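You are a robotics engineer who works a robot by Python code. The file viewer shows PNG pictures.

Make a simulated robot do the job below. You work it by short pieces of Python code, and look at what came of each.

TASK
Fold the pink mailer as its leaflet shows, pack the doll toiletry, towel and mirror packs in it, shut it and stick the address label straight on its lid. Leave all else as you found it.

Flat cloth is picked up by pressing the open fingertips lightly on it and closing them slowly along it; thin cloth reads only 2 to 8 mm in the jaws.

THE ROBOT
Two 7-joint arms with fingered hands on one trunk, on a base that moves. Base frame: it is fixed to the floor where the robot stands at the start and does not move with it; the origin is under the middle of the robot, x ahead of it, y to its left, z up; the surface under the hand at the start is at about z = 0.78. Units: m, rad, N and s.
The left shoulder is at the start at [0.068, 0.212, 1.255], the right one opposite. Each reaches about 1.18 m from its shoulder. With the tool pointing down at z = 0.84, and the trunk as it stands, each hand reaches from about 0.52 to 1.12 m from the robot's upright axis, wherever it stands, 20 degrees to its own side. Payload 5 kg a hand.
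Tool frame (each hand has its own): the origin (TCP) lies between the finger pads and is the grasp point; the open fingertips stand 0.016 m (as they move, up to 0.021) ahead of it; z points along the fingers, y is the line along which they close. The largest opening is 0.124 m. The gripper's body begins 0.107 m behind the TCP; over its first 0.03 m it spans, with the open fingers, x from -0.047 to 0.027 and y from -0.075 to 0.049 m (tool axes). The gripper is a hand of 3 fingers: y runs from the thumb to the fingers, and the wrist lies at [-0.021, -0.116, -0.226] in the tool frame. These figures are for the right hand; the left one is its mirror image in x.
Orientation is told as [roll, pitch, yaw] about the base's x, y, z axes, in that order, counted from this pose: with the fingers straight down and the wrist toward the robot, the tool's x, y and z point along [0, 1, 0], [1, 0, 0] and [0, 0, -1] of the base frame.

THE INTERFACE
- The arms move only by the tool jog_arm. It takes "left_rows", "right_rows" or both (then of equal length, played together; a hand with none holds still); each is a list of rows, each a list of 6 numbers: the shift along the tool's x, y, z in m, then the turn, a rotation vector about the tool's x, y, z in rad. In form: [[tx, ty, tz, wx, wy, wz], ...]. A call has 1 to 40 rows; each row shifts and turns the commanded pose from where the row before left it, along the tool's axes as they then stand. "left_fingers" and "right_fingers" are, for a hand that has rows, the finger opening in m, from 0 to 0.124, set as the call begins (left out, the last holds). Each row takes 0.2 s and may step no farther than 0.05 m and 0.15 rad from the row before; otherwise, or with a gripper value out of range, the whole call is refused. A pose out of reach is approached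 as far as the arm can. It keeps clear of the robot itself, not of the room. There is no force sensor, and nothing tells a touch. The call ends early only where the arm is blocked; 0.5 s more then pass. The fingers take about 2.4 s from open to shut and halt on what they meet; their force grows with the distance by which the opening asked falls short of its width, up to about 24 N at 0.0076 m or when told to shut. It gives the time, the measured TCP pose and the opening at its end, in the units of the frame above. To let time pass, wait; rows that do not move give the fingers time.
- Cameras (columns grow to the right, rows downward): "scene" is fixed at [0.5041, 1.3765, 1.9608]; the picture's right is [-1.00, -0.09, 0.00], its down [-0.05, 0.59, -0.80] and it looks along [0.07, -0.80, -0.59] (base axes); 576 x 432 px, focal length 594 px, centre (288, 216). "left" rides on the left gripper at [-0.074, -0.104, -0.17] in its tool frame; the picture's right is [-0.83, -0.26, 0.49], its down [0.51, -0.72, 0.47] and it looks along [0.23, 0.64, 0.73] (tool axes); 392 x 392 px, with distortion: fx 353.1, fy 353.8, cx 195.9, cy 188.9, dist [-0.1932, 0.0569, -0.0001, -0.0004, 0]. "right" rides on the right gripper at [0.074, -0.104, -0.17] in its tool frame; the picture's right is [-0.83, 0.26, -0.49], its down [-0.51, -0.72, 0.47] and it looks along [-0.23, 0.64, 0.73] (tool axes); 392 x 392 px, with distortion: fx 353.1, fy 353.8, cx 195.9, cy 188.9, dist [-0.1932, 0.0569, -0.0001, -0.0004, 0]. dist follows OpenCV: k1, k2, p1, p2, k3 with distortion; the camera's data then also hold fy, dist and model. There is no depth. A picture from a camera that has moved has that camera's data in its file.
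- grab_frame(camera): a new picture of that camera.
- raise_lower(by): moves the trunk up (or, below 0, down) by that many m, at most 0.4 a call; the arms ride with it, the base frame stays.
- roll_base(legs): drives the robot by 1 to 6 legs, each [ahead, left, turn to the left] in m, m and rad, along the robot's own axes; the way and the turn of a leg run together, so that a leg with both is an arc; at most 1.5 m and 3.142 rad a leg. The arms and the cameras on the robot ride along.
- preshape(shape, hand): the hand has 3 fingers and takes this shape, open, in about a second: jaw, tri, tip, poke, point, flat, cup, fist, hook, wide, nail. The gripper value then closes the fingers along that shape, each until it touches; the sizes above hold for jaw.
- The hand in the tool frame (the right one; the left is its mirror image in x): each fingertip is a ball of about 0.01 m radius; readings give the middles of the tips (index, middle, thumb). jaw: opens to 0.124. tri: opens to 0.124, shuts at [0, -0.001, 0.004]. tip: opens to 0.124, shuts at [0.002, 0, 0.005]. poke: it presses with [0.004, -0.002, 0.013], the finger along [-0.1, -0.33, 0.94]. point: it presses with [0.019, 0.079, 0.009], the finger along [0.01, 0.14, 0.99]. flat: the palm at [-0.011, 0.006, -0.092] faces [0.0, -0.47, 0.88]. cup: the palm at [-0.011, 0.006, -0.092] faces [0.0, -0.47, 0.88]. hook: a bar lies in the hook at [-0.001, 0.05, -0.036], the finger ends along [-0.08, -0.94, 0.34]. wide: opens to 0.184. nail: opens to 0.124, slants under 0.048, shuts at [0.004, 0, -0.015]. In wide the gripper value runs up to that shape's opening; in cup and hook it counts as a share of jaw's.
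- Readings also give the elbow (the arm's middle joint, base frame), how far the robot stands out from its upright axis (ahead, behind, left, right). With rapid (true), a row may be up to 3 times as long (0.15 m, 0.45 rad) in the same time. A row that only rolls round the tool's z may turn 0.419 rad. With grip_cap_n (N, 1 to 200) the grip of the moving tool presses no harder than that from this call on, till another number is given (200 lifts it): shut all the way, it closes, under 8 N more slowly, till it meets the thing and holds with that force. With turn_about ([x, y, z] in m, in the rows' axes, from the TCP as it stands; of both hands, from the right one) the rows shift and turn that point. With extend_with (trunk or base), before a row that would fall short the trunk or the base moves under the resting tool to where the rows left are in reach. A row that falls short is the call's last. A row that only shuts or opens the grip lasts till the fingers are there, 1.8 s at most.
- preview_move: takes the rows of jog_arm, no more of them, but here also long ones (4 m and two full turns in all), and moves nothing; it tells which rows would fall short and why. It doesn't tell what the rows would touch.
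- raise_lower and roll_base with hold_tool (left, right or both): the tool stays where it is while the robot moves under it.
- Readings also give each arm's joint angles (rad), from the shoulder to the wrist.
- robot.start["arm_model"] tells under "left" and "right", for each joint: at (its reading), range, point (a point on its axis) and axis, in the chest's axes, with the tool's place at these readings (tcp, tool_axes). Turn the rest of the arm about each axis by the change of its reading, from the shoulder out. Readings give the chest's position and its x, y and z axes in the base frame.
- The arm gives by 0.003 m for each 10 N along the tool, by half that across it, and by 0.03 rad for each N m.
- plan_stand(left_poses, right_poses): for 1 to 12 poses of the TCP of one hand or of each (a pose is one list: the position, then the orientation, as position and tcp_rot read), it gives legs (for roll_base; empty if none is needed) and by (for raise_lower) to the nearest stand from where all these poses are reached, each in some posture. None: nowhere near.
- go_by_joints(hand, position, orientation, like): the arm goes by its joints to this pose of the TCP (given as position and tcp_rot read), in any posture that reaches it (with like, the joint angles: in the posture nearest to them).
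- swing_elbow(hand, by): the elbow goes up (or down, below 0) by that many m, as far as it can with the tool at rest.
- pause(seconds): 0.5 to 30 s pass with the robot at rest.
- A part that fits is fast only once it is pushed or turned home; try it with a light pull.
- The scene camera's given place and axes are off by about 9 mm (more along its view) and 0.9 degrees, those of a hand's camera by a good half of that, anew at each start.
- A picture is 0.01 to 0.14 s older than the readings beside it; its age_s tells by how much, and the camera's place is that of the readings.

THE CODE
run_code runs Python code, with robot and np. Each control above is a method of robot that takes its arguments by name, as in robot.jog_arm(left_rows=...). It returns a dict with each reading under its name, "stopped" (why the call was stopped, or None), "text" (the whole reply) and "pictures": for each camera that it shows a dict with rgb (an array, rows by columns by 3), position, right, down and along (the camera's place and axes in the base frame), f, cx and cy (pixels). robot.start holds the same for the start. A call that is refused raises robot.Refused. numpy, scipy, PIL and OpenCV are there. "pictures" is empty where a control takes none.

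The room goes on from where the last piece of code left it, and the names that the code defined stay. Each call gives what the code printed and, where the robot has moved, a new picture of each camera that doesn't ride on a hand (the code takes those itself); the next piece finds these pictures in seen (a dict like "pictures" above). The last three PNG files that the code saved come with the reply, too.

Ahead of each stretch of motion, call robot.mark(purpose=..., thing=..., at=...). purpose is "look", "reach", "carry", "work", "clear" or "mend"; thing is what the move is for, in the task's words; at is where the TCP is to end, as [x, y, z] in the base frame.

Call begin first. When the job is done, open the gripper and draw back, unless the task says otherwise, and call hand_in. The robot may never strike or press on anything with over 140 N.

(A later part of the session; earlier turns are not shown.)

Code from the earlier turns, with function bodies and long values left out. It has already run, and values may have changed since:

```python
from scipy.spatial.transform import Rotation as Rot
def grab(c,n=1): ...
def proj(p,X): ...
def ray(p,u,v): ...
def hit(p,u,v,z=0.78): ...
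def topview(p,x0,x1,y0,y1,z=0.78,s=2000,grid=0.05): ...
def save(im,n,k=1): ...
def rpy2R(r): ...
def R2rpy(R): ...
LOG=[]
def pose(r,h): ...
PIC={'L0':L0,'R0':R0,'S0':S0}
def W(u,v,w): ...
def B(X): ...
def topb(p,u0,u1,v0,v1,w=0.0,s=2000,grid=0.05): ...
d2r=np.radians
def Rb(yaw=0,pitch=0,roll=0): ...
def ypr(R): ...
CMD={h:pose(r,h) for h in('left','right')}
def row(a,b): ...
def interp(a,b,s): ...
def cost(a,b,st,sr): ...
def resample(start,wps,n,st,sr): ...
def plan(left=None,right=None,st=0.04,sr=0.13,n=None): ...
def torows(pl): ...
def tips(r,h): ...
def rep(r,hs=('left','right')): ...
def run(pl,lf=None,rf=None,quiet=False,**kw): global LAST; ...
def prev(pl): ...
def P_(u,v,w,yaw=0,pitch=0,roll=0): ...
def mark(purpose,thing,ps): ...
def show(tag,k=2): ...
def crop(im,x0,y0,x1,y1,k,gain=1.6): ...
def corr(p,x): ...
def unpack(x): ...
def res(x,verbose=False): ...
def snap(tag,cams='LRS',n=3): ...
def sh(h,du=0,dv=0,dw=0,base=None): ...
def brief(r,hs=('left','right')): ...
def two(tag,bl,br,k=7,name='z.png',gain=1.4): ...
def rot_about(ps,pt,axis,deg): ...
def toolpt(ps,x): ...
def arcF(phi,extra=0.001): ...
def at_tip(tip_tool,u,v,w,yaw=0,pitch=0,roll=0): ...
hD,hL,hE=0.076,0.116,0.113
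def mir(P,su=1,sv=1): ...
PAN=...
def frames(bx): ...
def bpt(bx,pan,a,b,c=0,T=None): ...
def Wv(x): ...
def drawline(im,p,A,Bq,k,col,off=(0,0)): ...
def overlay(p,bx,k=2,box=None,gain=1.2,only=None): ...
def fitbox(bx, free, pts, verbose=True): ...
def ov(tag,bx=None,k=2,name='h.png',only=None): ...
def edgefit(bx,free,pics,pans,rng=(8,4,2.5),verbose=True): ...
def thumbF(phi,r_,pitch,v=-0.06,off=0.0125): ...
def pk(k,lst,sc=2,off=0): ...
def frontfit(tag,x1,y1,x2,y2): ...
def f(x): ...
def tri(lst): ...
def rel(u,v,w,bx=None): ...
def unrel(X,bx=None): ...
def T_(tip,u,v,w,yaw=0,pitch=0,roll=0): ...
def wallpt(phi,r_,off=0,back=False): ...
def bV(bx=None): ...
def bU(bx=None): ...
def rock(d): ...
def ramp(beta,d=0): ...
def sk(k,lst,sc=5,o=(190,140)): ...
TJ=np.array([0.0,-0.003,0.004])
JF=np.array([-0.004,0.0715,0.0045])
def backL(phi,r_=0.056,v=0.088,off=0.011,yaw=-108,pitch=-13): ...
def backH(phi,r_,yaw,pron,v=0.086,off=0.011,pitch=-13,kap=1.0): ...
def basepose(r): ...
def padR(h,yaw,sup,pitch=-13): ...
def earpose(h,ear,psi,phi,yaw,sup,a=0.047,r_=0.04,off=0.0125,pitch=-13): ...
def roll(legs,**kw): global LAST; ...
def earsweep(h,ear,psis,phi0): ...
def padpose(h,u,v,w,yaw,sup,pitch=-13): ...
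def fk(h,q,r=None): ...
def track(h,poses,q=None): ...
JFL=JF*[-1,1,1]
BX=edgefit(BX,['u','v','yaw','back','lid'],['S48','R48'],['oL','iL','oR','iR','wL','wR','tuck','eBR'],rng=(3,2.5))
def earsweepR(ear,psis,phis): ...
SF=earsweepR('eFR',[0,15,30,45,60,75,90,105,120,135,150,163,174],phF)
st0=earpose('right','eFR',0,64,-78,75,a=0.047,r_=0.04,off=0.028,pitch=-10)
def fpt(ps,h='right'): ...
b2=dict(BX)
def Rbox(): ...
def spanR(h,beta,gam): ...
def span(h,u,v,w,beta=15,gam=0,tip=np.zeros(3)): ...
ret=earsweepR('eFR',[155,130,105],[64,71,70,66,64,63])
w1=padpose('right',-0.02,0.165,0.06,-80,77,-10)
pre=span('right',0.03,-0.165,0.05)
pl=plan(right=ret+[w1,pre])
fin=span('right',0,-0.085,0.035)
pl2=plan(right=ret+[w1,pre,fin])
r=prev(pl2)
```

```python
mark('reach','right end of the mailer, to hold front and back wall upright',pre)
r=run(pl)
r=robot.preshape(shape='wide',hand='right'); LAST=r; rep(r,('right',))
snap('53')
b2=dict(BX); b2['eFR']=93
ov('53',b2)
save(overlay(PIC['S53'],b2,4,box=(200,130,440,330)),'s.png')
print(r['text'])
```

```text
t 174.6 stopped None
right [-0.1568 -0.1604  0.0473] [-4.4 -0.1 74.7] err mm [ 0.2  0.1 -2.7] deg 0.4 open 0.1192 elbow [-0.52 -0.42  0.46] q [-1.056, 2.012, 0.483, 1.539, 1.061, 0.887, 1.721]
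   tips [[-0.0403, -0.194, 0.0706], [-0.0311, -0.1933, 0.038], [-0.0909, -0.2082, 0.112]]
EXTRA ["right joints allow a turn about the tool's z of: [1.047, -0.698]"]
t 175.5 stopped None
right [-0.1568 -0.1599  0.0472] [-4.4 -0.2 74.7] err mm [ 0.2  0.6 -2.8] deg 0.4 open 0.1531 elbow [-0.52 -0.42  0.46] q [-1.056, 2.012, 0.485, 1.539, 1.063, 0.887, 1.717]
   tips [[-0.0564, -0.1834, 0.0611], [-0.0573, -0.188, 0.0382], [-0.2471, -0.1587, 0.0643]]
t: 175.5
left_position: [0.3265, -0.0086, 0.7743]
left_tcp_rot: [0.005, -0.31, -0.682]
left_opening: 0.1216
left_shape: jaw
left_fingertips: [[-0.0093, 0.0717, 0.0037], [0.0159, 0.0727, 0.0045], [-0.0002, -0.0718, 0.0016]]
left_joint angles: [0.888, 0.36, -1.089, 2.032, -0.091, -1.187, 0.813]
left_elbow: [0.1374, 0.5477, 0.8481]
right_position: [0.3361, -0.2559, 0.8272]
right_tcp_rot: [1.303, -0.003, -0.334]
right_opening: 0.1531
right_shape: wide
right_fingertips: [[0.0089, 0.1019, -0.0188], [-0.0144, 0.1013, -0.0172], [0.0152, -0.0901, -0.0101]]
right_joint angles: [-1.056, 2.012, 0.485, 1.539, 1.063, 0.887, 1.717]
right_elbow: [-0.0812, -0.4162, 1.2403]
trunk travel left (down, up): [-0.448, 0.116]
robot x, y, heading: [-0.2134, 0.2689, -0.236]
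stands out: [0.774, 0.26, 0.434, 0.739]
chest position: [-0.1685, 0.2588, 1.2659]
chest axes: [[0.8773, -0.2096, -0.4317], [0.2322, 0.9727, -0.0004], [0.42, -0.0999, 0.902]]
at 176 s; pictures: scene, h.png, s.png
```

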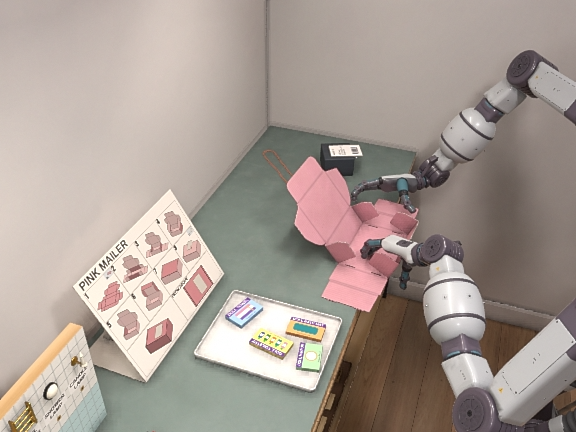

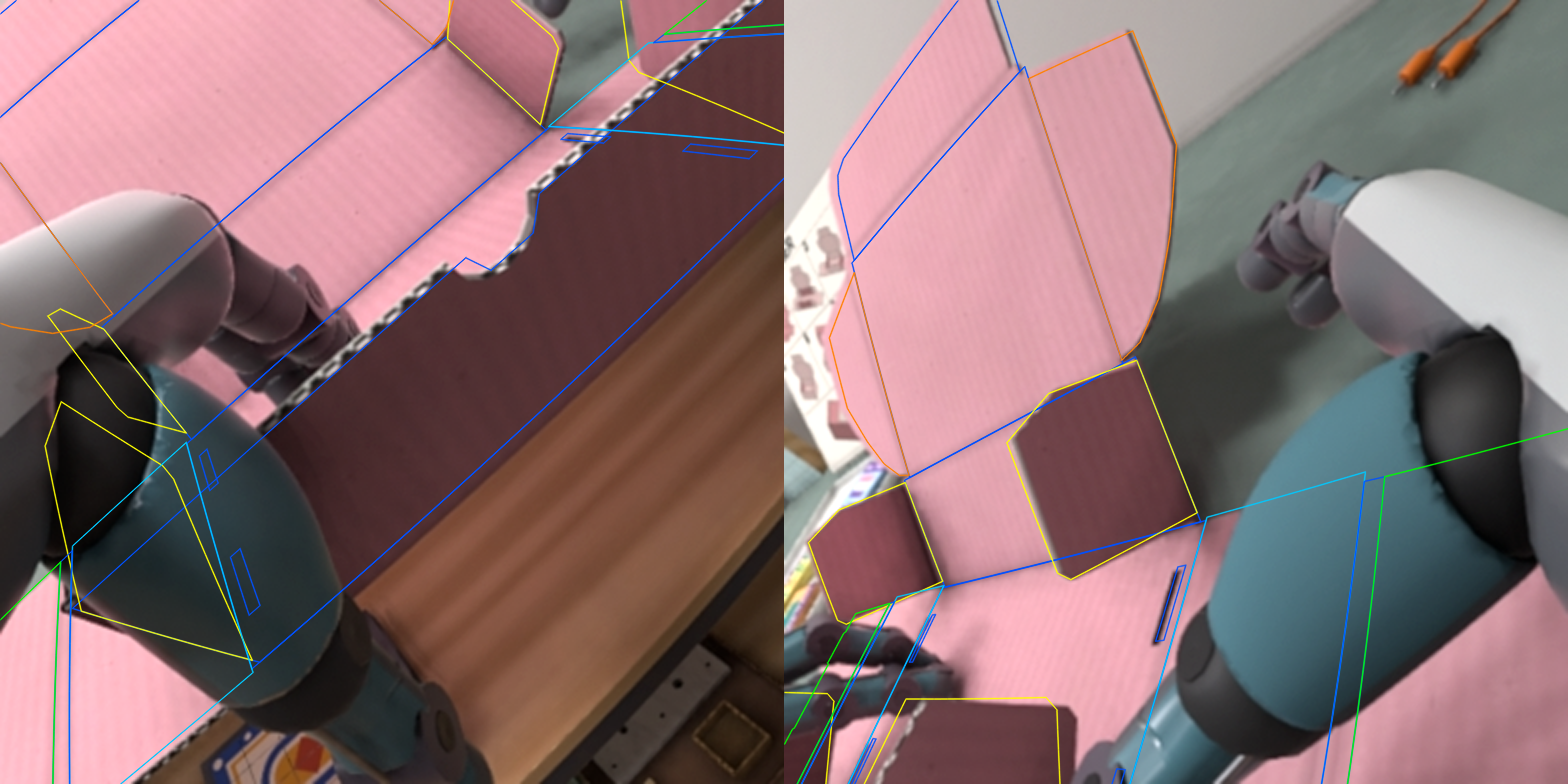

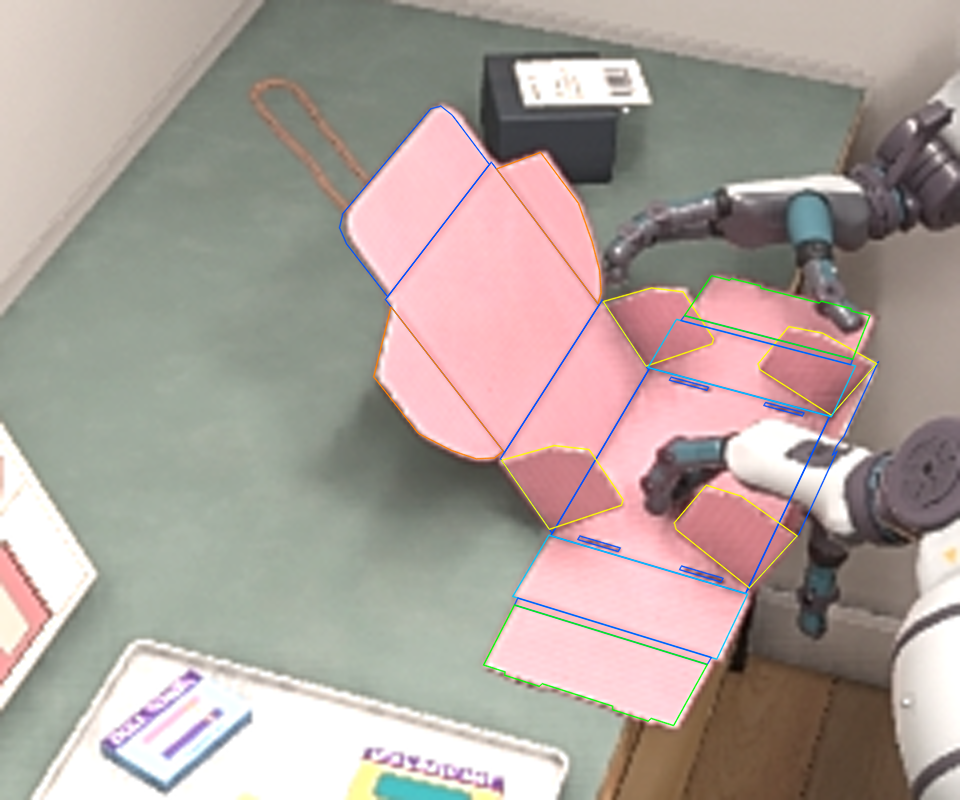

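```python
r=robot.grab_frame(camera='scene'); print({k:r[k] for k in r if k.startswith('right')})
if 'right_position' in r: LAST=r
snap('54')
b2=dict(BX); b2['eFR']=89
ov('54',b2)
save(crop(PIC['S54']['rgb'],330,150,450,250,8,1.2),'s.png')
```

```text
{}
at 176 s; pictures: h.png, s.png
```

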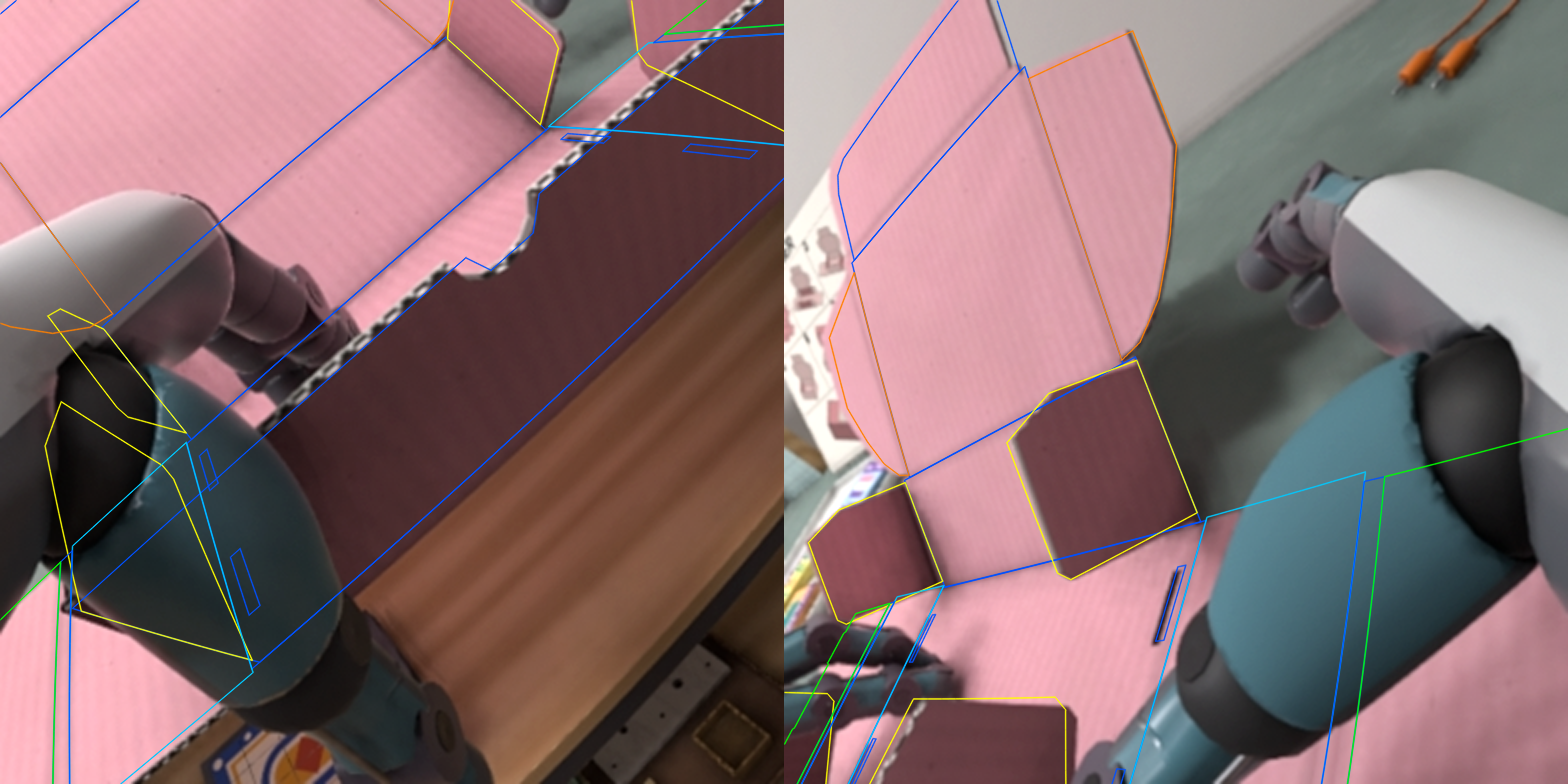

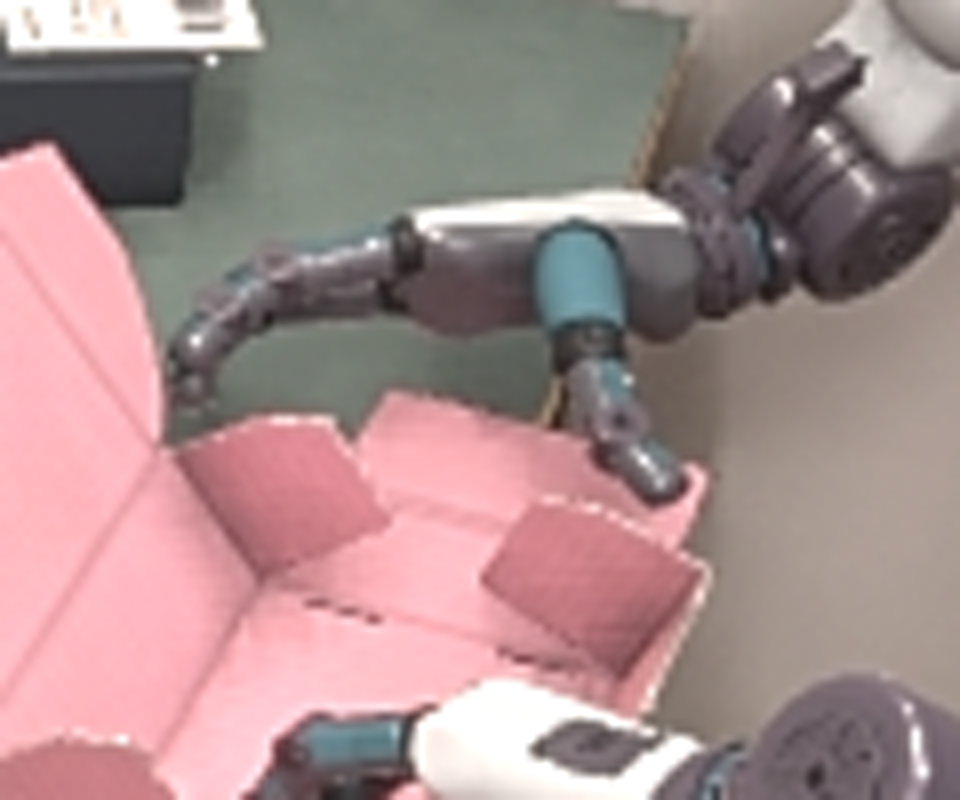

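```python
ps=pose(LAST,'right')
def toolhit(p,x,y,x0,ps):
    d=ray(p,x,y); o=(p['position']-ps[0])@ps[1]; d=d@ps[1]; t=(x0-o[0])/d[0]; return o+t*d
p=PIC['S54']
for nm,(x,y),x0 in [('th root',(580,260),0.012),('th mcp',(592,350),0.008),('th ip',(620,425),0.004),('th tip',(662,478),0.0),('idx mcp',(405,240),0.009),('idx pip',(275,268),0.009),('idx dip',(212,318),0.009),('idx tip',(188,358),0.009),('mid tip',(192,392),-0.015)]:
    print(nm,toolhit(p,330+x/8,150+y/8,x0,ps).round(3))
```

```text
th root [ 0.012 -0.036 -0.114]
th mcp [ 0.008 -0.054 -0.07 ]
th ip [ 0.004 -0.076 -0.038]
th tip [ 0.    -0.099 -0.02 ]
idx mcp [ 0.009  0.038 -0.104]
idx pip [ 0.009  0.084 -0.071]
idx dip [ 0.009  0.1   -0.036]
idx tip [ 0.009  0.102 -0.012]
mid tip [-0.015  0.101 -0.014]
at 176 s; pictures: none, as the robot has not moved
```

```python
tab=set()
for r in LOG:
    for h in('left','right'):
        if r.get(h+'_shape')=='jaw':
            t=np.array(r[h+'_fingertips']); tab.add((round(r[h+'_opening'],3),h,tuple(t[:,1].round(4)),tuple(t[:,2].round(4))))
last=None
for x in sorted(tab):
    if last!=(x[0],x[1]): print(x[0],x[1],np.array(x[2]),np.array(x[3]))
    last=(x[0],x[1])
print(JF,JFL,TJ)
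pL=pose(LAST,'left')
print('meas tips',unrel(B(pL[0]+np.array(LAST['left_fingertips'])@pL[1].T)).round(4))
print('cmd tip',unrel(B(CMD['left'][0]+CMD['left'][1]@JFL)).round(4))
b=edgefit(dict(BX,eFR=87),['u','v','yaw','back','lid'],['S54','R54'],['lid','tuck','wL','wR','oL','iL','oR','iR'])
```

```text
0.0 right [ 0.0065  0.002  -0.0122] [0.0041 0.0028 0.0033]
0.001 right [ 0.0069  0.0068 -0.0121] [0.0038 0.0047 0.0031]
0.059 right [ 0.0328  0.0331 -0.0468] [0.0055 0.0047 0.0037]
0.06 left [ 0.0382  0.0399 -0.0406] [0.0042 0.0034 0.0026]
0.061 left [ 0.0397  0.04   -0.0411] [0.005  0.0053 0.0031]
0.082 left [ 0.0505  0.0504 -0.0508] [0.0051 0.0047 0.0043]
0.116 right [ 0.071   0.0712 -0.0721] [0.0031 0.0046 0.0023]
0.117 right [ 0.071   0.0719 -0.0721] [0.0031 0.0046 0.0023]
0.118 right [ 0.0696  0.0721 -0.0721] [0.0052 0.0052 0.0023]
0.119 right [ 0.0718  0.0746 -0.0721] [0.0039 0.0042 0.0023]
0.122 left [ 0.0717  0.0708 -0.0718] [0.0037 0.0051 0.0016]
0.123 left [ 0.071   0.0755 -0.0718] [0.0033 0.0036 0.0016]
[-0.004   0.0715  0.0045] [0.004  0.0715 0.0045] [ 0.    -0.003  0.004]
meas tips [[ 0.0023  0.0338  0.0126]
 [ 0.012   0.057   0.0123]
 [-0.1237  0.0892 -0.0291]]
cmd tip [0.0036 0.0461 0.    ]
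{'u': -0.1745, 'v': 0.0081, 'yaw': -4.3683, 'back': 48.7921, 'lid': 1.7224} n 145 med res 0.73
at 176 s; pictures: none, as the robot has not moved
```

```python
def intool(ps,X): return (X-ps[0])@ps[1]
def rimcut(ps,phi,x0=-0.008,r_=0.0735):
    u,w=wallpt(phi,r_,0.0013)
    A=intool(ps,Wv(rel(u,0,w))); Bq=intool(ps,Wv(rel(u,0.1,w))); t=(x0-A[0])/(Bq[0]-A[0]); return (A+t*(Bq-A)).round(4), round(t*0.1,3)
print('now',rimcut(pL,65))
def JT(h,op): return np.array([0.004 if h=='left' else -0.004,op/2+0.0098,0.0045])
for pit in(-8,-3,2):
  for op in (0.095,0.085,0.075):
    ps=T_(JT('left',op),0.0036,0.046,0.0125,-20,pit)
    print(pit,op,'rim88',rimcut(ps,88),'mid',rimcut(ps,88,0,0.03)[0],'thumb tip',unrel(B(ps[0]+ps[1]@[0,-op/2-0.0098,0.003])).round(3))
# thumb outline in the left camera
p=PIC['L54']; 
for nm,(x,y),x0 in [('root',(85,470),-0.012),('teal mid',(215,560),-0.01),('teal inner',(305,500),-0.01),('teal outer',(130,650),-0.01),('mcp',(325,690),-0.006),('mcp in',(375,615),-0.006),('prox',(420,760),-0.004)]:
    print(nm,toolhit(p,x/2,y/2,x0,pL).round(3))
```

```text
now (array([-0.008 , -0.0238, -0.0846]), np.float64(0.075))
-8 0.095 rim88 (array([-0.008 , -0.0176, -0.0691]), np.float64(0.064)) mid [ 0.     -0.025  -0.0262] thumb tip [-0.105  0.081 -0.002]
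-8 0.085 rim88 (array([-0.008 , -0.0226, -0.0691]), np.float64(0.064)) mid [ 0.     -0.03   -0.0262] thumb tip [-0.095  0.078 -0.001]
-8 0.075 rim88 (array([-0.008 , -0.0276, -0.0691]), np.float64(0.064)) mid [ 0.     -0.035  -0.0262] thumb tip [-0.086  0.074  0.001]
-3 0.095 rim88 (array([-0.008 , -0.0238, -0.0622]), np.float64(0.064)) mid [ 0.     -0.0273 -0.0189] thumb tip [-0.105  0.081  0.008]
-3 0.085 rim88 (array([-0.008 , -0.0288, -0.0622]), np.float64(0.064)) mid [ 0.     -0.0323 -0.0189] thumb tip [-0.096  0.078  0.009]
-3 0.075 rim88 (array([-0.008 , -0.0338, -0.0622]), np.float64(0.064)) mid [ 0.     -0.0373 -0.0189] thumb tip [-0.087  0.075  0.009]
2 0.095 rim88 (array([-0.008 , -0.0293, -0.0549]), np.float64(0.064)) mid [ 0.     -0.0291 -0.0114] thumb tip [-0.105  0.081  0.018]
2 0.085 rim88 (array([-0.008 , -0.0343, -0.0549]), np.float64(0.064)) mid [ 0.     -0.0341 -0.0114] thumb tip [-0.096  0.078  0.018]
2 0.075 rim88 (array([-0.008 , -0.0393, -0.0549]), np.float64(0.064)) mid [ 0.     -0.0391 -0.0114] thumb tip [-0.087  0.075  0.017]
root [-0.012 -0.039 -0.12 ]
teal mid [-0.01  -0.042 -0.091]
teal inner [-0.01  -0.016 -0.057]
teal outer [-0.01  -0.063 -0.111]
mcp [-0.006 -0.058 -0.058]
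mcp in [-0.006 -0.035 -0.029]
prox [-0.004 -0.069 -0.022]
at 176 s; pictures: none, as the robot has not moved
```

```python
rows=[T_(JT('left',np.interp(t,[0,1],[0.1235,0.084])),0.0036,0.046,0.0,-20,np.interp(t,[0,1],[-15,-3])) for t in (0.25,0.5,0.75,1)]
print(row(CMD['left'],rows[0]).round(4))
pl={'left':rows}; r=prev(pl); assert 'every row' in r['text']
mark('work','stand the front wall of the mailer upright with the thumb',rows[-1])
r=run(pl,lf=0.084)
snap('55')
b2=dict(BX); b2['eFR']=87; b2['front']=85
ov('55',b2)
save(overlay(PIC['S55'],b2,4,box=(200,130,440,330)),'s.png')
print(r['right_fingertips'],r['right_opening'])
```

```text
Traceback (most recent call last):
  File "code84", line 2, in <module>
    print(row(CMD['left'],rows[0]).round(4))
          ^^^^^^^^^^^^^^^^^^^^^^^^^^^^^^
AttributeError: 'list' object has no attribute 'round'. Did you mean: 'count'?
at 176 s; pictures: none, as the robot has not moved
```

```python
print(np.round(row(CMD['left'],rows[0]),4))
pl={'left':rows}; r=prev(pl); assert 'every row' in r['text']
mark('work','stand the front wall of the mailer upright with the thumb',rows[-1])
r=run(pl,lf=0.084)
snap('55')
b2=dict(BX); b2['eFR']=87; b2['front']=85
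ov('55',b2)
save(overlay(PIC['S55'],b2,4,box=(200,130,440,330)),'s.png')
print(r['right_fingertips'],r['right_opening'])
```

```text
[ 0.0001  0.0052 -0.0035  0.0524 -0.0008  0.0034]
every row is in reach
left fingertips at the last pose, as now bent (base frame): [[0.388, -0.071, 0.782], [0.404, -0.051, 0.781], [0.282, 0.027, 0.776]]
t 177.0 stopped None
left [-0.2131  0.0693  0.0127] [-24.3  -6.1  -0.1] err mm [ 3.3 -0.3 10.9] deg 3.1 open 0.0901 elbow [-0.5   0.53  0.09] q [0.998, 0.283, -1.045, 1.963, 0.157, -1.384, 0.726]
   tips [[-0.1691, 0.0396, 0.0128], [-0.1537, 0.0604, 0.0142], [-0.2644, 0.0927, 0.0021]]
EXTRA ["left joints allow a turn about the tool's z of: [4.014, -1.571]"]
[[0.0079, 0.1013, -0.019], [-0.015, 0.1014, -0.0177], [-0.0004, -0.1032, -0.0204]] 0.1833
at 177 s; pictures: scene, h.png, s.png
```

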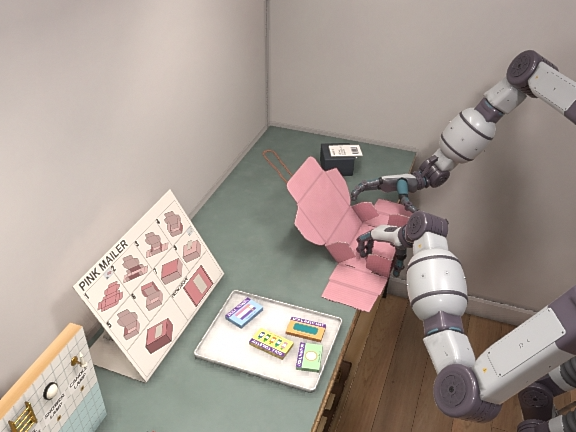

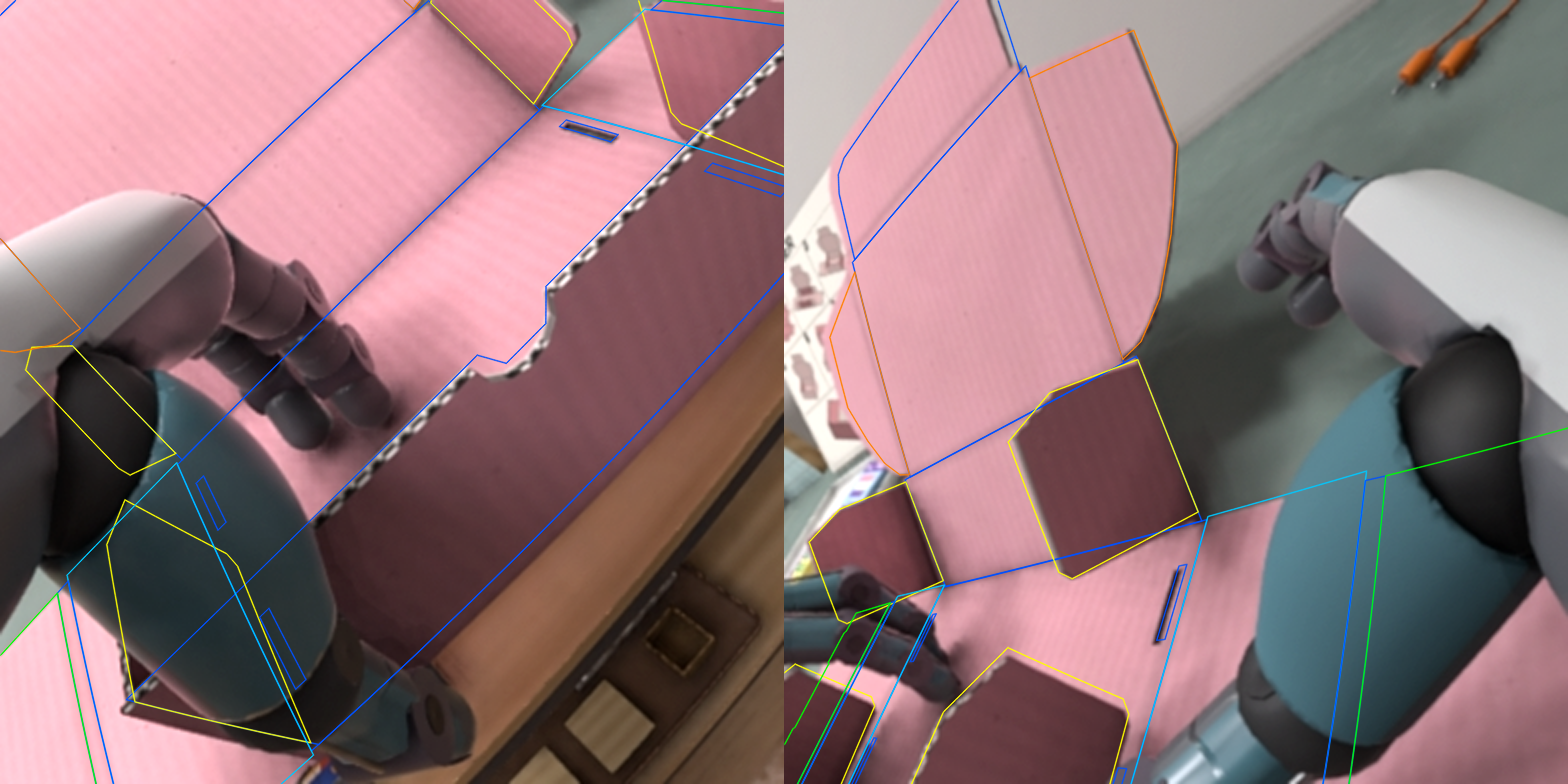

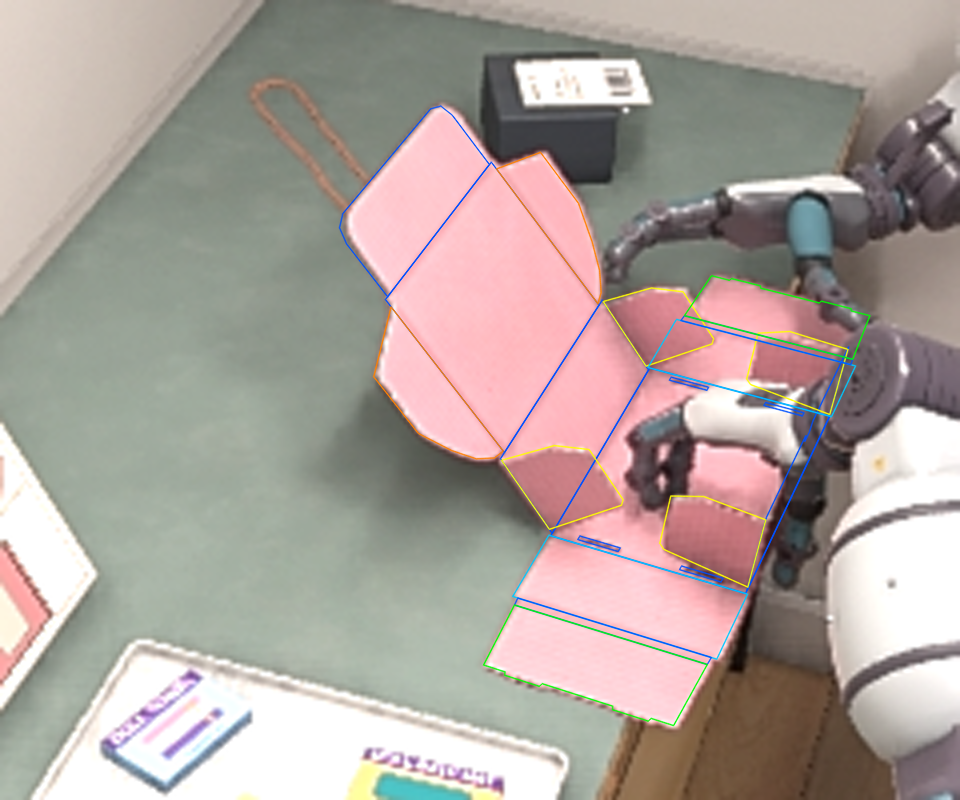

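```python
BX.update(front=85,eFR=87)
from matplotlib.path import Path as MP
```

```text
Traceback (most recent call last):
  File "code86", line 2, in <module>
    from matplotlib.path import Path as MP
ModuleNotFoundError: No module named 'matplotlib'
at 177 s; pictures: none, as the robot has not moved
```

```python
BX.update(front=85,eFR=87)
def tipz(op): return np.interp(op,[0,0.1,0.124,0.155,0.184],[0.0045,0.0045,0.0035,-0.005,-0.019])
def JT(h,op): return np.array([0.004 if h=='left' else -0.004,op/2+0.0098,tipz(op)])
def TT(op): return np.array([0,-op/2-0.0105,tipz(op)-0.001])
def handpts(h,op):
    S=[]; y=op/2+0.0098; z=tipz(op)
    for nm,x0,x1 in(('idx',0.012,0.009),('mid',-0.02,-0.016)):
        A=np.array([x0,0.04,-0.097]); T=np.array([x1,y,z]); d=(T-A)/np.linalg.norm(T-A); n=np.array([0,d[2],-d[1]])
        for t in np.linspace(0,1,12): S.append((nm+('T' if t>0.9 else ''),A+t*(T-A)+n*0.013*4*t*(1-t),0.0125-0.0025*t))
    A=np.array([0.012,-0.037,-0.116]); T=TT(op); d=(T-A)/np.linalg.norm(T-A); n=np.array([0,-d[2],d[1]]); bl=np.interp(op,[0,0.124,0.184],[0.010,0.002,-0.005])
    for t in np.linspace(0,1,13): S.append(('th'+('T' if t>0.9 else ''),A+t*(T-A)+n*bl*4*t*(1-t),np.interp(t,[0,0.25,0.42,1],[0.018,0.018,0.013,0.01])))
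    for t in np.linspace(0,1,6):
        for x in(-0.021,-0.005,0.011): S.append(('palm',np.array([x,-0.06+0.09*t,-0.15+0.048*t]),0.016))
    S+=[('neck',np.array([-0.008,-0.08,-0.172]),0.036),('wrist',np.array([-0.021,-0.116,-0.226]),0.055),('cam',np.array([0.074,-0.104,-0.17]),0.022)]
    m=np.array([-1,1,1]) if h=='left' else np.ones(3)
    return [s[0] for s in S],np.array([s[1] for s in S])*m,np.array([s[2] for s in S])
def polyd(Q,P):
    P=np.array(P); A=P; Bq=np.roll(P,-1,0); E=Bq-A
    t=np.clip(((Q[:,None]-A)*E).sum(2)/(E*E).sum(1),0,1); d=np.linalg.norm(Q[:,None]-A-t[...,None]*E,axis=2).min(1)
    c=((A[:,1]>Q[:,None,1])!=(Bq[:,1]>Q[:,None,1]))&(Q[:,None,0]<E[:,0]*(Q[:,None,1]-A[:,1])/(E[:,1]+1e-12)+A[:,0])
    return np.where(c.sum(1)%2==1,0,d)
OBST={'table':((-0.199,-0.63,-0.06),(0.42,1.5,0.001)),'stand':((-0.03,-0.5,0),(0.14,-0.34,0.075)),'tray':((-0.166,0.34,0),(0.147,0.587,0.016)),'room':((-2,-1,-1),(1,-0.63,2))}
def clear(h,ps,op,bx=None,lim=0.012,other=None,skip=()):
    bx=bx or BX; nm,X,rad=handpts(h,op); X=B(ps[0]+X@ps[1].T); T=frames(bx); out=[]
    for n,(_,_,P) in PAN.items():
        if n in skip: continue
        R,t=T[n]; L=(X-t)@R; d=np.hypot(polyd(L[:,:2],P),L[:,2])-rad-0.0013; i=d.argmin()
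        if d[i]<lim: out.append((d[i],nm[i]+'-'+n))
    for n,(lo,hi) in OBST.items():
        if n in skip: continue
        d=np.linalg.norm(np.maximum(0,np.maximum(np.array(lo)-X,X-np.array(hi))),axis=1)-rad; i=d.argmin()
        if d[i]<lim: out.append((d[i],nm[i]+'-'+n))
    if other is not None:
        n2,Y,r2=handpts('left' if h=='right' else 'right',other[1]); Y=B(other[0][0]+Y@other[0][1].T)
        D=np.linalg.norm(X[:,None]-Y,axis=2)-rad[:,None]-r2; i,j=np.unravel_index(D.argmin(),D.shape)
        if D[i,j]<lim*2: out.append((D[i,j],nm[i]+'-OTHER'+n2[j]))
    return ' '.join('%s:%.0f'%(n,d*1000) for d,n in sorted(out))
pL=pose(LAST,'left')
print(clear('left',pL,0.09))
WI=np.array([0.008,0.1013,-0.019])
N0=span('right',0.143,-0.135,0.052,15,14,WI); N1=span('right',0.139,-0.099,0.051,15,20,WI); N2=span('right',0.0865,-0.099,0.051,15,20,WI); N3=span('right',0.102,-0.145,0.056,18,12,WI)
for p,ph in((N0,51),(N1,51),(interp(N1,N2,0.5),69),(N2,90),(N3,75)): print(clear('right',p,0.184,dict(BX,back=ph),other=(pL,0.09)))
pl=plan(right=[N0,N1,N2,N3],st=0.025); r=prev(pl)
for q,e,w_,er in track('right',pl['right'])[::2]: print(q.round(2),e.round(2),w_.round(2),round(er,4))
```

```text
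th-front:0 midT-base:0 midT-table:3
idxT-wR:9
idx-wR:-2 idxT-lid:5 idxT-back:8 idx-eBR:9
idx-back:5 idx-eBR:5 idx-wR:7 idxT-lid:8
idxT-back:-0 idx-eBR:1 idxT-lid:12 idx-wR:12

every row is in reach
right fingertips at the last pose, as now bent (base frame): [[0.41, -0.26, 0.833], [0.41, -0.267, 0.811], [0.207, -0.239, 0.825]]
[-1.07  2.1   0.46  1.44  0.98  0.98  1.81] [-0.49 -0.4   0.46] [-0.26 -0.38  0.08] 0.0
[-1.11  2.23  0.44  1.31  0.87  1.13  1.91] [-0.44 -0.36  0.45] [-0.2  -0.36  0.08] 0.0
[-1.07  2.18  0.41  1.42  0.84  1.1   1.85] [-0.46 -0.38  0.46] [-0.24 -0.36  0.08] 0.0
[-1.01  2.08  0.4   1.5   0.89  0.98  1.8 ] [-0.5  -0.41  0.47] [-0.27 -0.38  0.09] 0.0
at 177 s; pictures: scene
```

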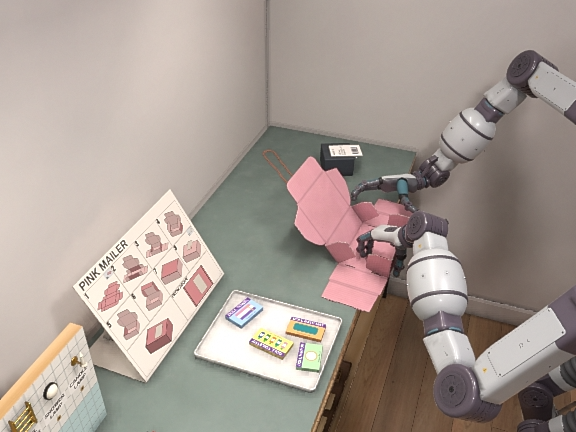

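```python
def sidepose(h,u,s,w,yaw,tau,op,roll=0):
    k=1 if h=='left' else -1
    return T_(JT(h,op),u,k*(hL+s),w,-k*yaw,-tau,roll)
def arcA(th_,r_,off): return r_*np.cos(d2r(th_))+off*np.sin(d2r(th_)), 0.0015+r_*np.sin(d2r(th_))-off*np.cos(d2r(th_))
def arcB(ph,rho,off=0.0115): 
    # inner wall rolled by ph about the bridge (outer upright)
    a=d2r(ph); b=a/2; s0=-0.007*np.sin(b); w0=0.075+0.007*np.cos(b)
    return s0-rho*np.sin(a)+off*np.cos(a), w0+rho*np.cos(a)+off*np.sin(a)
N0=span('right',0.143,-0.135,0.047,13,14,WI); N1=span('right',0.140,-0.099,0.045,13,20,WI); N2=span('right',0.0865,-0.099,0.047,13,20,WI); N3=span('right',0.102,-0.145,0.058,18,12,WI)
for p,ph in((N0,51),(N1,51),(interp(N1,N2,0.5),69),(N2,90),(N3,75)): print(clear('right',p,0.184,dict(BX,back=ph),other=(pL,0.09)))
bx=dict(BX,back=72)
h='right'
M1=sidepose(h,-0.02,0.12,0.075,25,35,0.124,roll=40)
S0=sidepose(h,-0.095,0.17,-0.005,50,50,0.124); S1=sidepose(h,-0.05,0.13,-0.042,50,50,0.124)
print(np.round(Rot.from_matrix(N3[1].T@S0[1]).as_rotvec(),2))
c0=CMD['right']
trn=resample(N3,[S0],10,0.04,0.13)
for p in trn+[interp(S0,S1,0.5),S1]: print(np.round(unrel(B(p[0]+p[1]@JT(h,0.124))),3),np.round(unrel(B(p[0]+p[1]@TT(0.124))),3),clear(h,p,0.124,bx,other=(pL,0.09)))
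```

```text
idx-wR:5 wrist-table:7 idxT-lid:10 idx-back:10 idx-eBR:11
idx-back:8 idx-eBR:8 midT-table:12
idxT-back:-0 idxT-eBR:1

[-0.32 -0.85 -1.03]
[ 0.057 -0.151  0.037] [-0.084 -0.181  0.026] 
[ 0.043 -0.167  0.034] [-0.095 -0.199  0.008] thT-oR:9 thT-iR:11 thT-bR:12
[ 0.028 -0.183  0.031] [-0.106 -0.217 -0.01 ] midT-oR:8 midT-bR:8 midT-iR:11 midT-table:11
[ 0.013 -0.199  0.028] [-0.115 -0.236 -0.027] midT-iR:6 midT-bR:7 midT-table:9 midT-oR:11
[-0.004 -0.214  0.024] [-0.124 -0.255 -0.044] midT-iR:4 midT-table:6
[-0.021 -0.229  0.02 ] [-0.132 -0.274 -0.06 ] midT-iR:1 midT-table:4
[-0.038 -0.244  0.015] [-0.139 -0.294 -0.075] midT-iR:-3
[-0.057 -0.258  0.009] [-0.146 -0.314 -0.089] midT-iR:-7
[-0.076 -0.272  0.003] [-0.152 -0.335 -0.103] midT-iR:2
[-0.095 -0.286 -0.005] [-0.158 -0.355 -0.115] 
[-0.073 -0.266 -0.024] [-0.136 -0.335 -0.133] mid-iR:11
[-0.05  -0.246 -0.042] [-0.113 -0.315 -0.152] idx-iR:9
at 177 s; pictures: none, as the robot has not moved
```

```python
N0=span('right',0.143,-0.135,0.047,16,8,WI); N1=span('right',0.140,-0.099,0.045,16,14,WI); N2=span('right',0.0865,-0.099,0.047,16,17,WI); N3=span('right',0.100,-0.145,0.06,18,12,WI)
for p,ph in((N0,51),(N1,51),(interp(N1,N2,0.5),69),(N2,90),(N3,75)): print(clear('right',p,0.184,dict(BX,back=ph),other=(pL,0.09)))
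def withtip(R,tip,u,v,w): return (Wv(rel(u,v,w))-R@tip,R)
J=JT(h,0.124)
V1=withtip(interp(N3,S0,0.3)[1],J,0.02,-0.205,0.055); V2=withtip(interp(N3,S0,0.75)[1],J,-0.065,-0.28,0.04)
trn=resample(N3,[V1,V2,S0,S1],13,0.04,0.13)
for i,p in enumerate(trn): 
    op=max(0.124,0.184-0.01*i); print(np.round(unrel(B(p[0]+p[1]@JT(h,op))),3),np.round(unrel(B(p[0]+p[1]@TT(op))),3),clear(h,p,op,bx,other=(pL,0.09)))
print('lift')
LF=[]
for th_,off,u,yaw,tau,op in [(8,0.04,-0.05,50,50,0.114),(20,0.033,-0.05,53,50,0.104),(33,0.025,-0.047,58,49,0.094),(46,0.017,-0.04,65,47,0.084),(60,0.013,-0.03,73,45,0.075),(74,0.0115,-0.02,82,42,0.075),(88,0.0115,-0.012,88,40,0.075)]:
    s,w=arcA(th_,0.13,off); p=sidepose(h,u,s,w,yaw,tau,op); LF.append(p)
    print(th_,np.round(unrel(B(p[0]+p[1]@JT(h,op))),3),np.round(unrel(B(p[0]+p[1]@TT(op))),3),clear(h,p,op,dict(bx,oR=th_),other=(pL,0.09)))
print('roll')
RL=[]
for ph,rho,tau,op in [(20,0.048,40,0.065),(45,0.048,38,0.06),(70,0.048,35,0.055),(90,0.048,30,0.055),(112,0.048,22,0.048),(135,0.048,14,0.038),(158,0.046,6,0.024),(180,0.045,0,0.009)]:
    s,w=arcB(ph,rho); p=sidepose(h,0.004,s,w,90,tau,op); RL.append(p)
    print(ph,np.round(unrel(B(p[0]+p[1]@JT(h,op))),3),np.round(unrel(B(p[0]+p[1]@TT(op))),3),clear(h,p,op,dict(bx,oR=90,bR=ph/2,iR=ph/2,eFR=90),other=(pL,0.09)))
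allp=plan(right=[N0,N1,N2,N3],st=0.03)['right']+trn+LF+RL
for q,e,w_,er in track('right',allp)[::2]: print(q.round(2),e.round(2),w_.round(2),round(er,4))
r=prev({'right':allp})
```

```text
idx-wR:1 idx-back:8 idx-eBR:9 idxT-lid:9 midT-table:11
idx-back:6 idx-eBR:6 idx-wR:10 midT-table:12
idxT-back:-0 idx-eBR:0

[ 0.087 -0.17   0.057] [-0.112 -0.212  0.042] 
[ 0.066 -0.187  0.062] [-0.121 -0.229  0.029] 
[ 0.045 -0.204  0.066] [-0.128 -0.246  0.017] 
[ 0.023 -0.218  0.064] [-0.134 -0.261  0.003] 
[ 0.002 -0.232  0.059] [-0.14  -0.276 -0.012] 
[-0.02  -0.246  0.053] [-0.145 -0.292 -0.026] 
[-0.041 -0.26   0.045] [-0.149 -0.307 -0.038] 
[-0.059 -0.275  0.041] [-0.157 -0.326 -0.05 ] 
[-0.072 -0.282  0.03 ] [-0.16  -0.338 -0.069] 
[-0.082 -0.284  0.014] [-0.159 -0.346 -0.091] 
[-0.093 -0.286 -0.003] [-0.158 -0.354 -0.112] 
[-0.074 -0.267 -0.022] [-0.137 -0.337 -0.132] midT-iR:11
[-0.05  -0.246 -0.042] [-0.113 -0.315 -0.152] idx-iR:9
lift
8 [-0.05 -0.25 -0.02] [-0.109 -0.314 -0.122] idx-iR:6
20 [-0.05  -0.249  0.015] [-0.102 -0.311 -0.08 ] idx-iR:2
33 [-0.047 -0.239  0.051] [-0.091 -0.301 -0.034] idx-iR:-2
46 [-0.04  -0.219  0.083] [-0.074 -0.282  0.008] idx-iR:-4
60 [-0.03  -0.192  0.108] [-0.054 -0.256  0.041] idx-iR:-3
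74 [-0.02  -0.163  0.123] [-0.034 -0.233  0.06 ] idxT-iR:-1
88 [-0.012 -0.132  0.131] [-0.019 -0.205  0.071] idxT-iR:-0
roll
20 [ 0.004 -0.109  0.131] [ 0.    -0.175  0.077] midT-iR:-1
45 [ 0.004 -0.088  0.124] [ 0.    -0.151  0.075] idxT-iR:-2
70 [ 0.004 -0.071  0.108] [-0.    -0.133  0.066] idxT-iR:-2 thT-oR:6 thT-bR:9 thT-eFR:11
90 [ 0.004 -0.063  0.091] [ 0.    -0.129  0.055] idxT-iR:-3 thT-oR:1 thT-eFR:7
112 [ 0.004 -0.061  0.072] [-0.    -0.125  0.047] idxT-iR:-3 thT-oR:-2 thT-eFR:3 thT-eBR:10
135 [ 0.004 -0.067  0.052] [-0.    -0.124  0.039] thT-oR:-3 idxT-iR:-2 thT-eFR:2 thT-eBR:8
158 [ 0.004 -0.081  0.038] [ 0.    -0.125  0.034] thT-oR:-2 idxT-iR:-2 thT-eFR:3 thT-eBR:8
180 [ 0.004 -0.098  0.03 ] [ 0.    -0.127  0.031] idxT-iR:-1 thT-oR:-0 midT-eBR:1 thT-eFR:4
[-1.08  2.1   0.48  1.47  1.01  0.94  1.77] [-0.49 -0.4   0.46] [-0.26 -0.36  0.08] 0.0
[-1.09  2.18  0.45  1.43  0.92  1.02  1.82] [-0.46 -0.38  0.46] [-0.23 -0.34  0.07] 0.0
[-1.04  2.11  0.41  1.5   0.88  1.    1.79] [-0.48 -0.4   0.47] [-0.27 -0.36  0.08] 0.0
[-0.98  2.01  0.39  1.53  0.85  0.96  1.68] [-0.52 -0.42  0.48] [-0.29 -0.4   0.1 ] 0.0
[-0.96  1.89  0.4   1.56  0.78  0.95  1.45] [-0.58 -0.45  0.47] [-0.34 -0.43  0.1 ] 0.0
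[-0.98  1.79  0.43  1.56  0.75  0.97  1.19] [-0.62 -0.46  0.46] [-0.38 -0.45  0.09] 0.0
[-1.04  1.72  0.45  1.56  0.75  1.03  0.91] [-0.65 -0.47  0.45] [-0.42 -0.48  0.07] 0.0
[-1.15  1.72  0.47  1.52  0.82  1.14  0.59] [-0.66 -0.47  0.44] [-0.46 -0.49  0.05] 0.0
[-1.15  2.    0.08  1.45  1.22  1.5   0.14] [-0.54 -0.43  0.44] [-0.48 -0.5   0.  ] 0.0003
[-1.15  2.18  0.    1.48  1.41  1.5   0.07] [-0.47 -0.39  0.43] [-0.44 -0.45 -0.  ] 0.0216
[-1.06  2.17 -0.06  1.48  1.34  1.56  0.13] [-0.47 -0.39  0.46] [-0.42 -0.47  0.03] 0.0
[-0.81  2.28 -0.24  1.55  1.21  1.54  0.22] [-0.44 -0.36  0.54] [-0.35 -0.46  0.12] 0.0
[-0.74  2.47 -0.26  1.5   1.06  1.57  0.32] [-0.39 -0.3   0.58] [-0.25 -0.43  0.19] 0.0
[-0.74  2.57 -0.2   1.46  1.01  1.55  0.38] [-0.37 -0.26  0.59] [-0.18 -0.37  0.21] 0.0
[-0.72  2.57 -0.12  1.54  0.97  1.36  0.39] [-0.37 -0.26  0.6 ] [-0.18 -0.32  0.21] 0.0
[-0.66  2.57 -0.06  1.61  0.85  1.06  0.46] [-0.37 -0.25  0.62] [-0.17 -0.28  0.23] 0.0
[-0.61  2.57  0.01  1.68  0.64  0.74  0.64] [-0.38 -0.25  0.64] [-0.17 -0.24  0.25] 0.0
right hand would fall short: row 18, 19, 20 (row 18: joint 1 at its end (1 is at the shoulder); short by 0.021 m and 0.017 rad; another posture of the arm reaches the last pose; with extend_with the robot looks for a place from which the rows are in reach)
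right fingertips at the last pose, as now bent (base frame): [[0.35, -0.098, 0.83], [0.372, -0.104, 0.829], [0.291, -0.293, 0.831]]
at 177 s; pictures: scene
```

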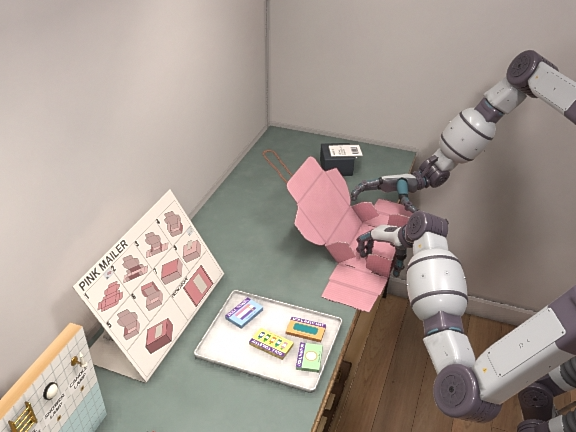

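```python
h='right'
N0=span('right',0.146,-0.135,0.047,15,8,WI); N1=span('right',0.143,-0.099,0.045,15,14,WI)
S0=sidepose(h,-0.09,0.165,-0.005,48,31,0.184); S1=sidepose(h,-0.05,0.132,-0.034,48,32,0.184)
J=JT(h,0.184)
V1=withtip(interp(N3,S0,0.3)[1],J,0.035,-0.205,0.058); V2=withtip(interp(N3,S0,0.75)[1],J,-0.06,-0.275,0.036)
P1=plan(right=[N0,N1,N2,N3],st=0.028)['right']
trn=resample(N3,[V1,V2,S0,S1],12,0.04,0.13)
for i,p in enumerate(trn): 
    op=0.184; print(np.round(unrel(B(p[0]+p[1]@JT(h,op))),3),np.round(unrel(B(p[0]+p[1]@TT(op))),3),clear(h,p,op,bx,other=(pL,0.09)))
print('lift')
LF=[]
for i,(th_,off) in enumerate([(5,0.032),(13,0.028),(22,0.024),(31,0.02),(40,0.017),(50,0.0145),(60,0.013),(70,0.012),(79,0.0115),(87,0.0115)]):
    t=(i+1)/10; op=0.184-0.104*t; u=np.interp(th_,[0,30,87],[-0.05,-0.048,-0.012]); yaw=np.interp(th_,[0,20,87],[48,52,88]); tau=np.interp(t,[0,0.6,1],[32,42,40])
    s,w=arcA(th_,0.13,off); p=sidepose(h,u,s,w,yaw,tau,op); LF.append(p)
    print(th_,np.round(unrel(B(p[0]+p[1]@JT(h,op))),3),np.round(unrel(B(p[0]+p[1]@TT(op))),3),clear(h,p,op,dict(bx,oR=th_),other=(pL,0.09)))
allp=P1+trn+LF+RL; print(len(allp))
print([round(cost(a,b,0.05,0.15),2) for a,b in zip([CMD[h]]+allp[:-1],allp)])
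for q,e,w_,er in track('right',allp)[::2]: print(q.round(2),e.round(2),w_.round(2),round(er,4))
r=prev({'right':allp})
```

```text
[ 0.081 -0.167  0.052] [-0.118 -0.214  0.04 ] 
[ 0.06  -0.185  0.055] [-0.136 -0.237  0.028] 
[ 0.038 -0.203  0.058] [-0.154 -0.261  0.016] 
[ 0.019 -0.219  0.055] [-0.167 -0.284  0.   ] 
[-0.001 -0.234  0.052] [-0.179 -0.308 -0.016] 
[-0.021 -0.249  0.047] [-0.191 -0.331 -0.031] 
[-0.042 -0.263  0.041] [-0.202 -0.356 -0.046] 
[-0.062 -0.275  0.033] [-0.211 -0.378 -0.061] 
[-0.073 -0.278  0.019] [-0.211 -0.391 -0.081] idxT-iR:11
[-0.085 -0.28   0.002] [-0.211 -0.403 -0.101] midT-iR:11
[-0.075 -0.269 -0.016] [-0.196 -0.396 -0.121] midT-iR:8
[-0.05  -0.248 -0.034] [-0.169 -0.374 -0.141] idx-iR:4
lift
5 [-0.05  -0.248 -0.019] [-0.159 -0.368 -0.126] idx-iR:1
13 [-0.049 -0.249  0.003] [-0.148 -0.363 -0.102] idx-iR:-2
22 [-0.049 -0.246  0.028] [-0.135 -0.354 -0.075] idx-iR:-4
31 [-0.047 -0.238  0.051] [-0.119 -0.344 -0.05 ] idx-iR:-6
40 [-0.042 -0.227  0.072] [-0.099 -0.328 -0.026] idx-iR:-4
50 [-0.035 -0.211  0.092] [-0.079 -0.308 -0.002] idx-iR:-2
60 [-0.029 -0.192  0.108] [-0.061 -0.286  0.021] idxT-iR:-1
70 [-0.023 -0.172  0.12 ] [-0.044 -0.261  0.041] idxT-iR:-1
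79 [-0.017 -0.152  0.127] [-0.03  -0.236  0.056] idxT-iR:-1
87 [-0.012 -0.134  0.131] [-0.019 -0.212  0.067] idxT-iR:-0
36
[np.float64(0.66), np.float64(0.7), np.float64(0.39), np.float64(0.54), np.float64(0.34), np.float64(0.54), np.float64(0.84), np.float64(0.84), np.float64(0.84), np.float64(0.84), np.float64(0.84), np.float64(0.84), np.float64(0.84), np.float64(0.84), np.float64(0.84), np.float64(0.84), np.float64(0.49), np.float64(0.78), np.float64(0.4), np.float64(0.56), np.float64(0.6), np.float64(0.6), np.float64(0.6), np.float64(0.65), np.float64(0.63), np.float64(0.63), np.float64(0.57), np.float64(0.5), np.float64(0.71), np.float64(0.47), np.float64(0.43), np.float64(0.58), np.float64(0.93), np.float64(0.93), np.float64(0.93), np.float64(0.7)]
[-1.09  2.1   0.48  1.46  1.02  0.96  1.78] [-0.49 -0.4   0.45] [-0.26 -0.36  0.08] 0.0
[-1.1   2.18  0.46  1.42  0.92  1.03  1.82] [-0.46 -0.38  0.45] [-0.23 -0.35  0.07] 0.0
[-1.04  2.11  0.41  1.5   0.88  1.    1.79] [-0.48 -0.4   0.47] [-0.27 -0.36  0.08] 0.0
[-0.96  2.01  0.37  1.54  0.82  0.94  1.69] [-0.52 -0.42  0.48] [-0.3 -0.4  0.1] 0.0
[-0.88  1.88  0.33  1.59  0.69  0.87  1.48] [-0.58 -0.45  0.48] [-0.34 -0.43  0.11] 0.0
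[-0.83  1.76  0.31  1.62  0.58  0.82  1.27] [-0.64 -0.47  0.47] [-0.38 -0.45  0.11] 0.0
[-0.79  1.62  0.31  1.63  0.45  0.77  1.07] [-0.7  -0.48  0.46] [-0.43 -0.47  0.1 ] 0.0
[-0.84  1.59  0.31  1.62  0.52  0.77  0.72] [-0.71 -0.48  0.45] [-0.47 -0.48  0.08] 0.0
[-1.07  1.72  0.38  1.59  0.82  0.85  0.31] [-0.66 -0.47  0.45] [-0.47 -0.47  0.05] 0.0
[-1.09  1.82  0.35  1.56  0.94  0.92  0.25] [-0.61 -0.46  0.45] [-0.44 -0.46  0.04] 0.0
[-0.88  1.75  0.27  1.59  0.75  0.92  0.4 ] [-0.64 -0.47  0.47] [-0.42 -0.47  0.08] 0.0
[-0.76  1.8   0.23  1.56  0.6   1.04  0.54] [-0.62 -0.46  0.49] [-0.37 -0.48  0.12] 0.0
[-0.73  1.91  0.23  1.52  0.53  1.15  0.62] [-0.57 -0.45  0.51] [-0.3  -0.46  0.16] 0.0
[-0.74  2.05  0.26  1.49  0.49  1.22  0.67] [-0.52 -0.42  0.53] [-0.24 -0.42  0.19] 0.0
[-0.78  2.17  0.32  1.46  0.49  1.25  0.7 ] [-0.47 -0.39  0.54] [-0.18 -0.37  0.21] 0.0
[-0.76  2.22  0.31  1.54  0.5   1.1   0.69] [-0.46 -0.37  0.55] [-0.18 -0.32  0.21] 0.0
[-0.69  2.31  0.23  1.61  0.45  0.89  0.73] [-0.43 -0.34  0.58] [-0.17 -0.28  0.23] 0.0
[-0.62  2.45  0.13  1.68  0.41  0.68  0.8 ] [-0.4  -0.29  0.63] [-0.17 -0.24  0.25] 0.0
every row is in reach
right fingertips at the last pose, as now bent (base frame): [[0.35, -0.098, 0.83], [0.372, -0.104, 0.829], [0.291, -0.293, 0.831]]
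at 177 s; pictures: scene
```

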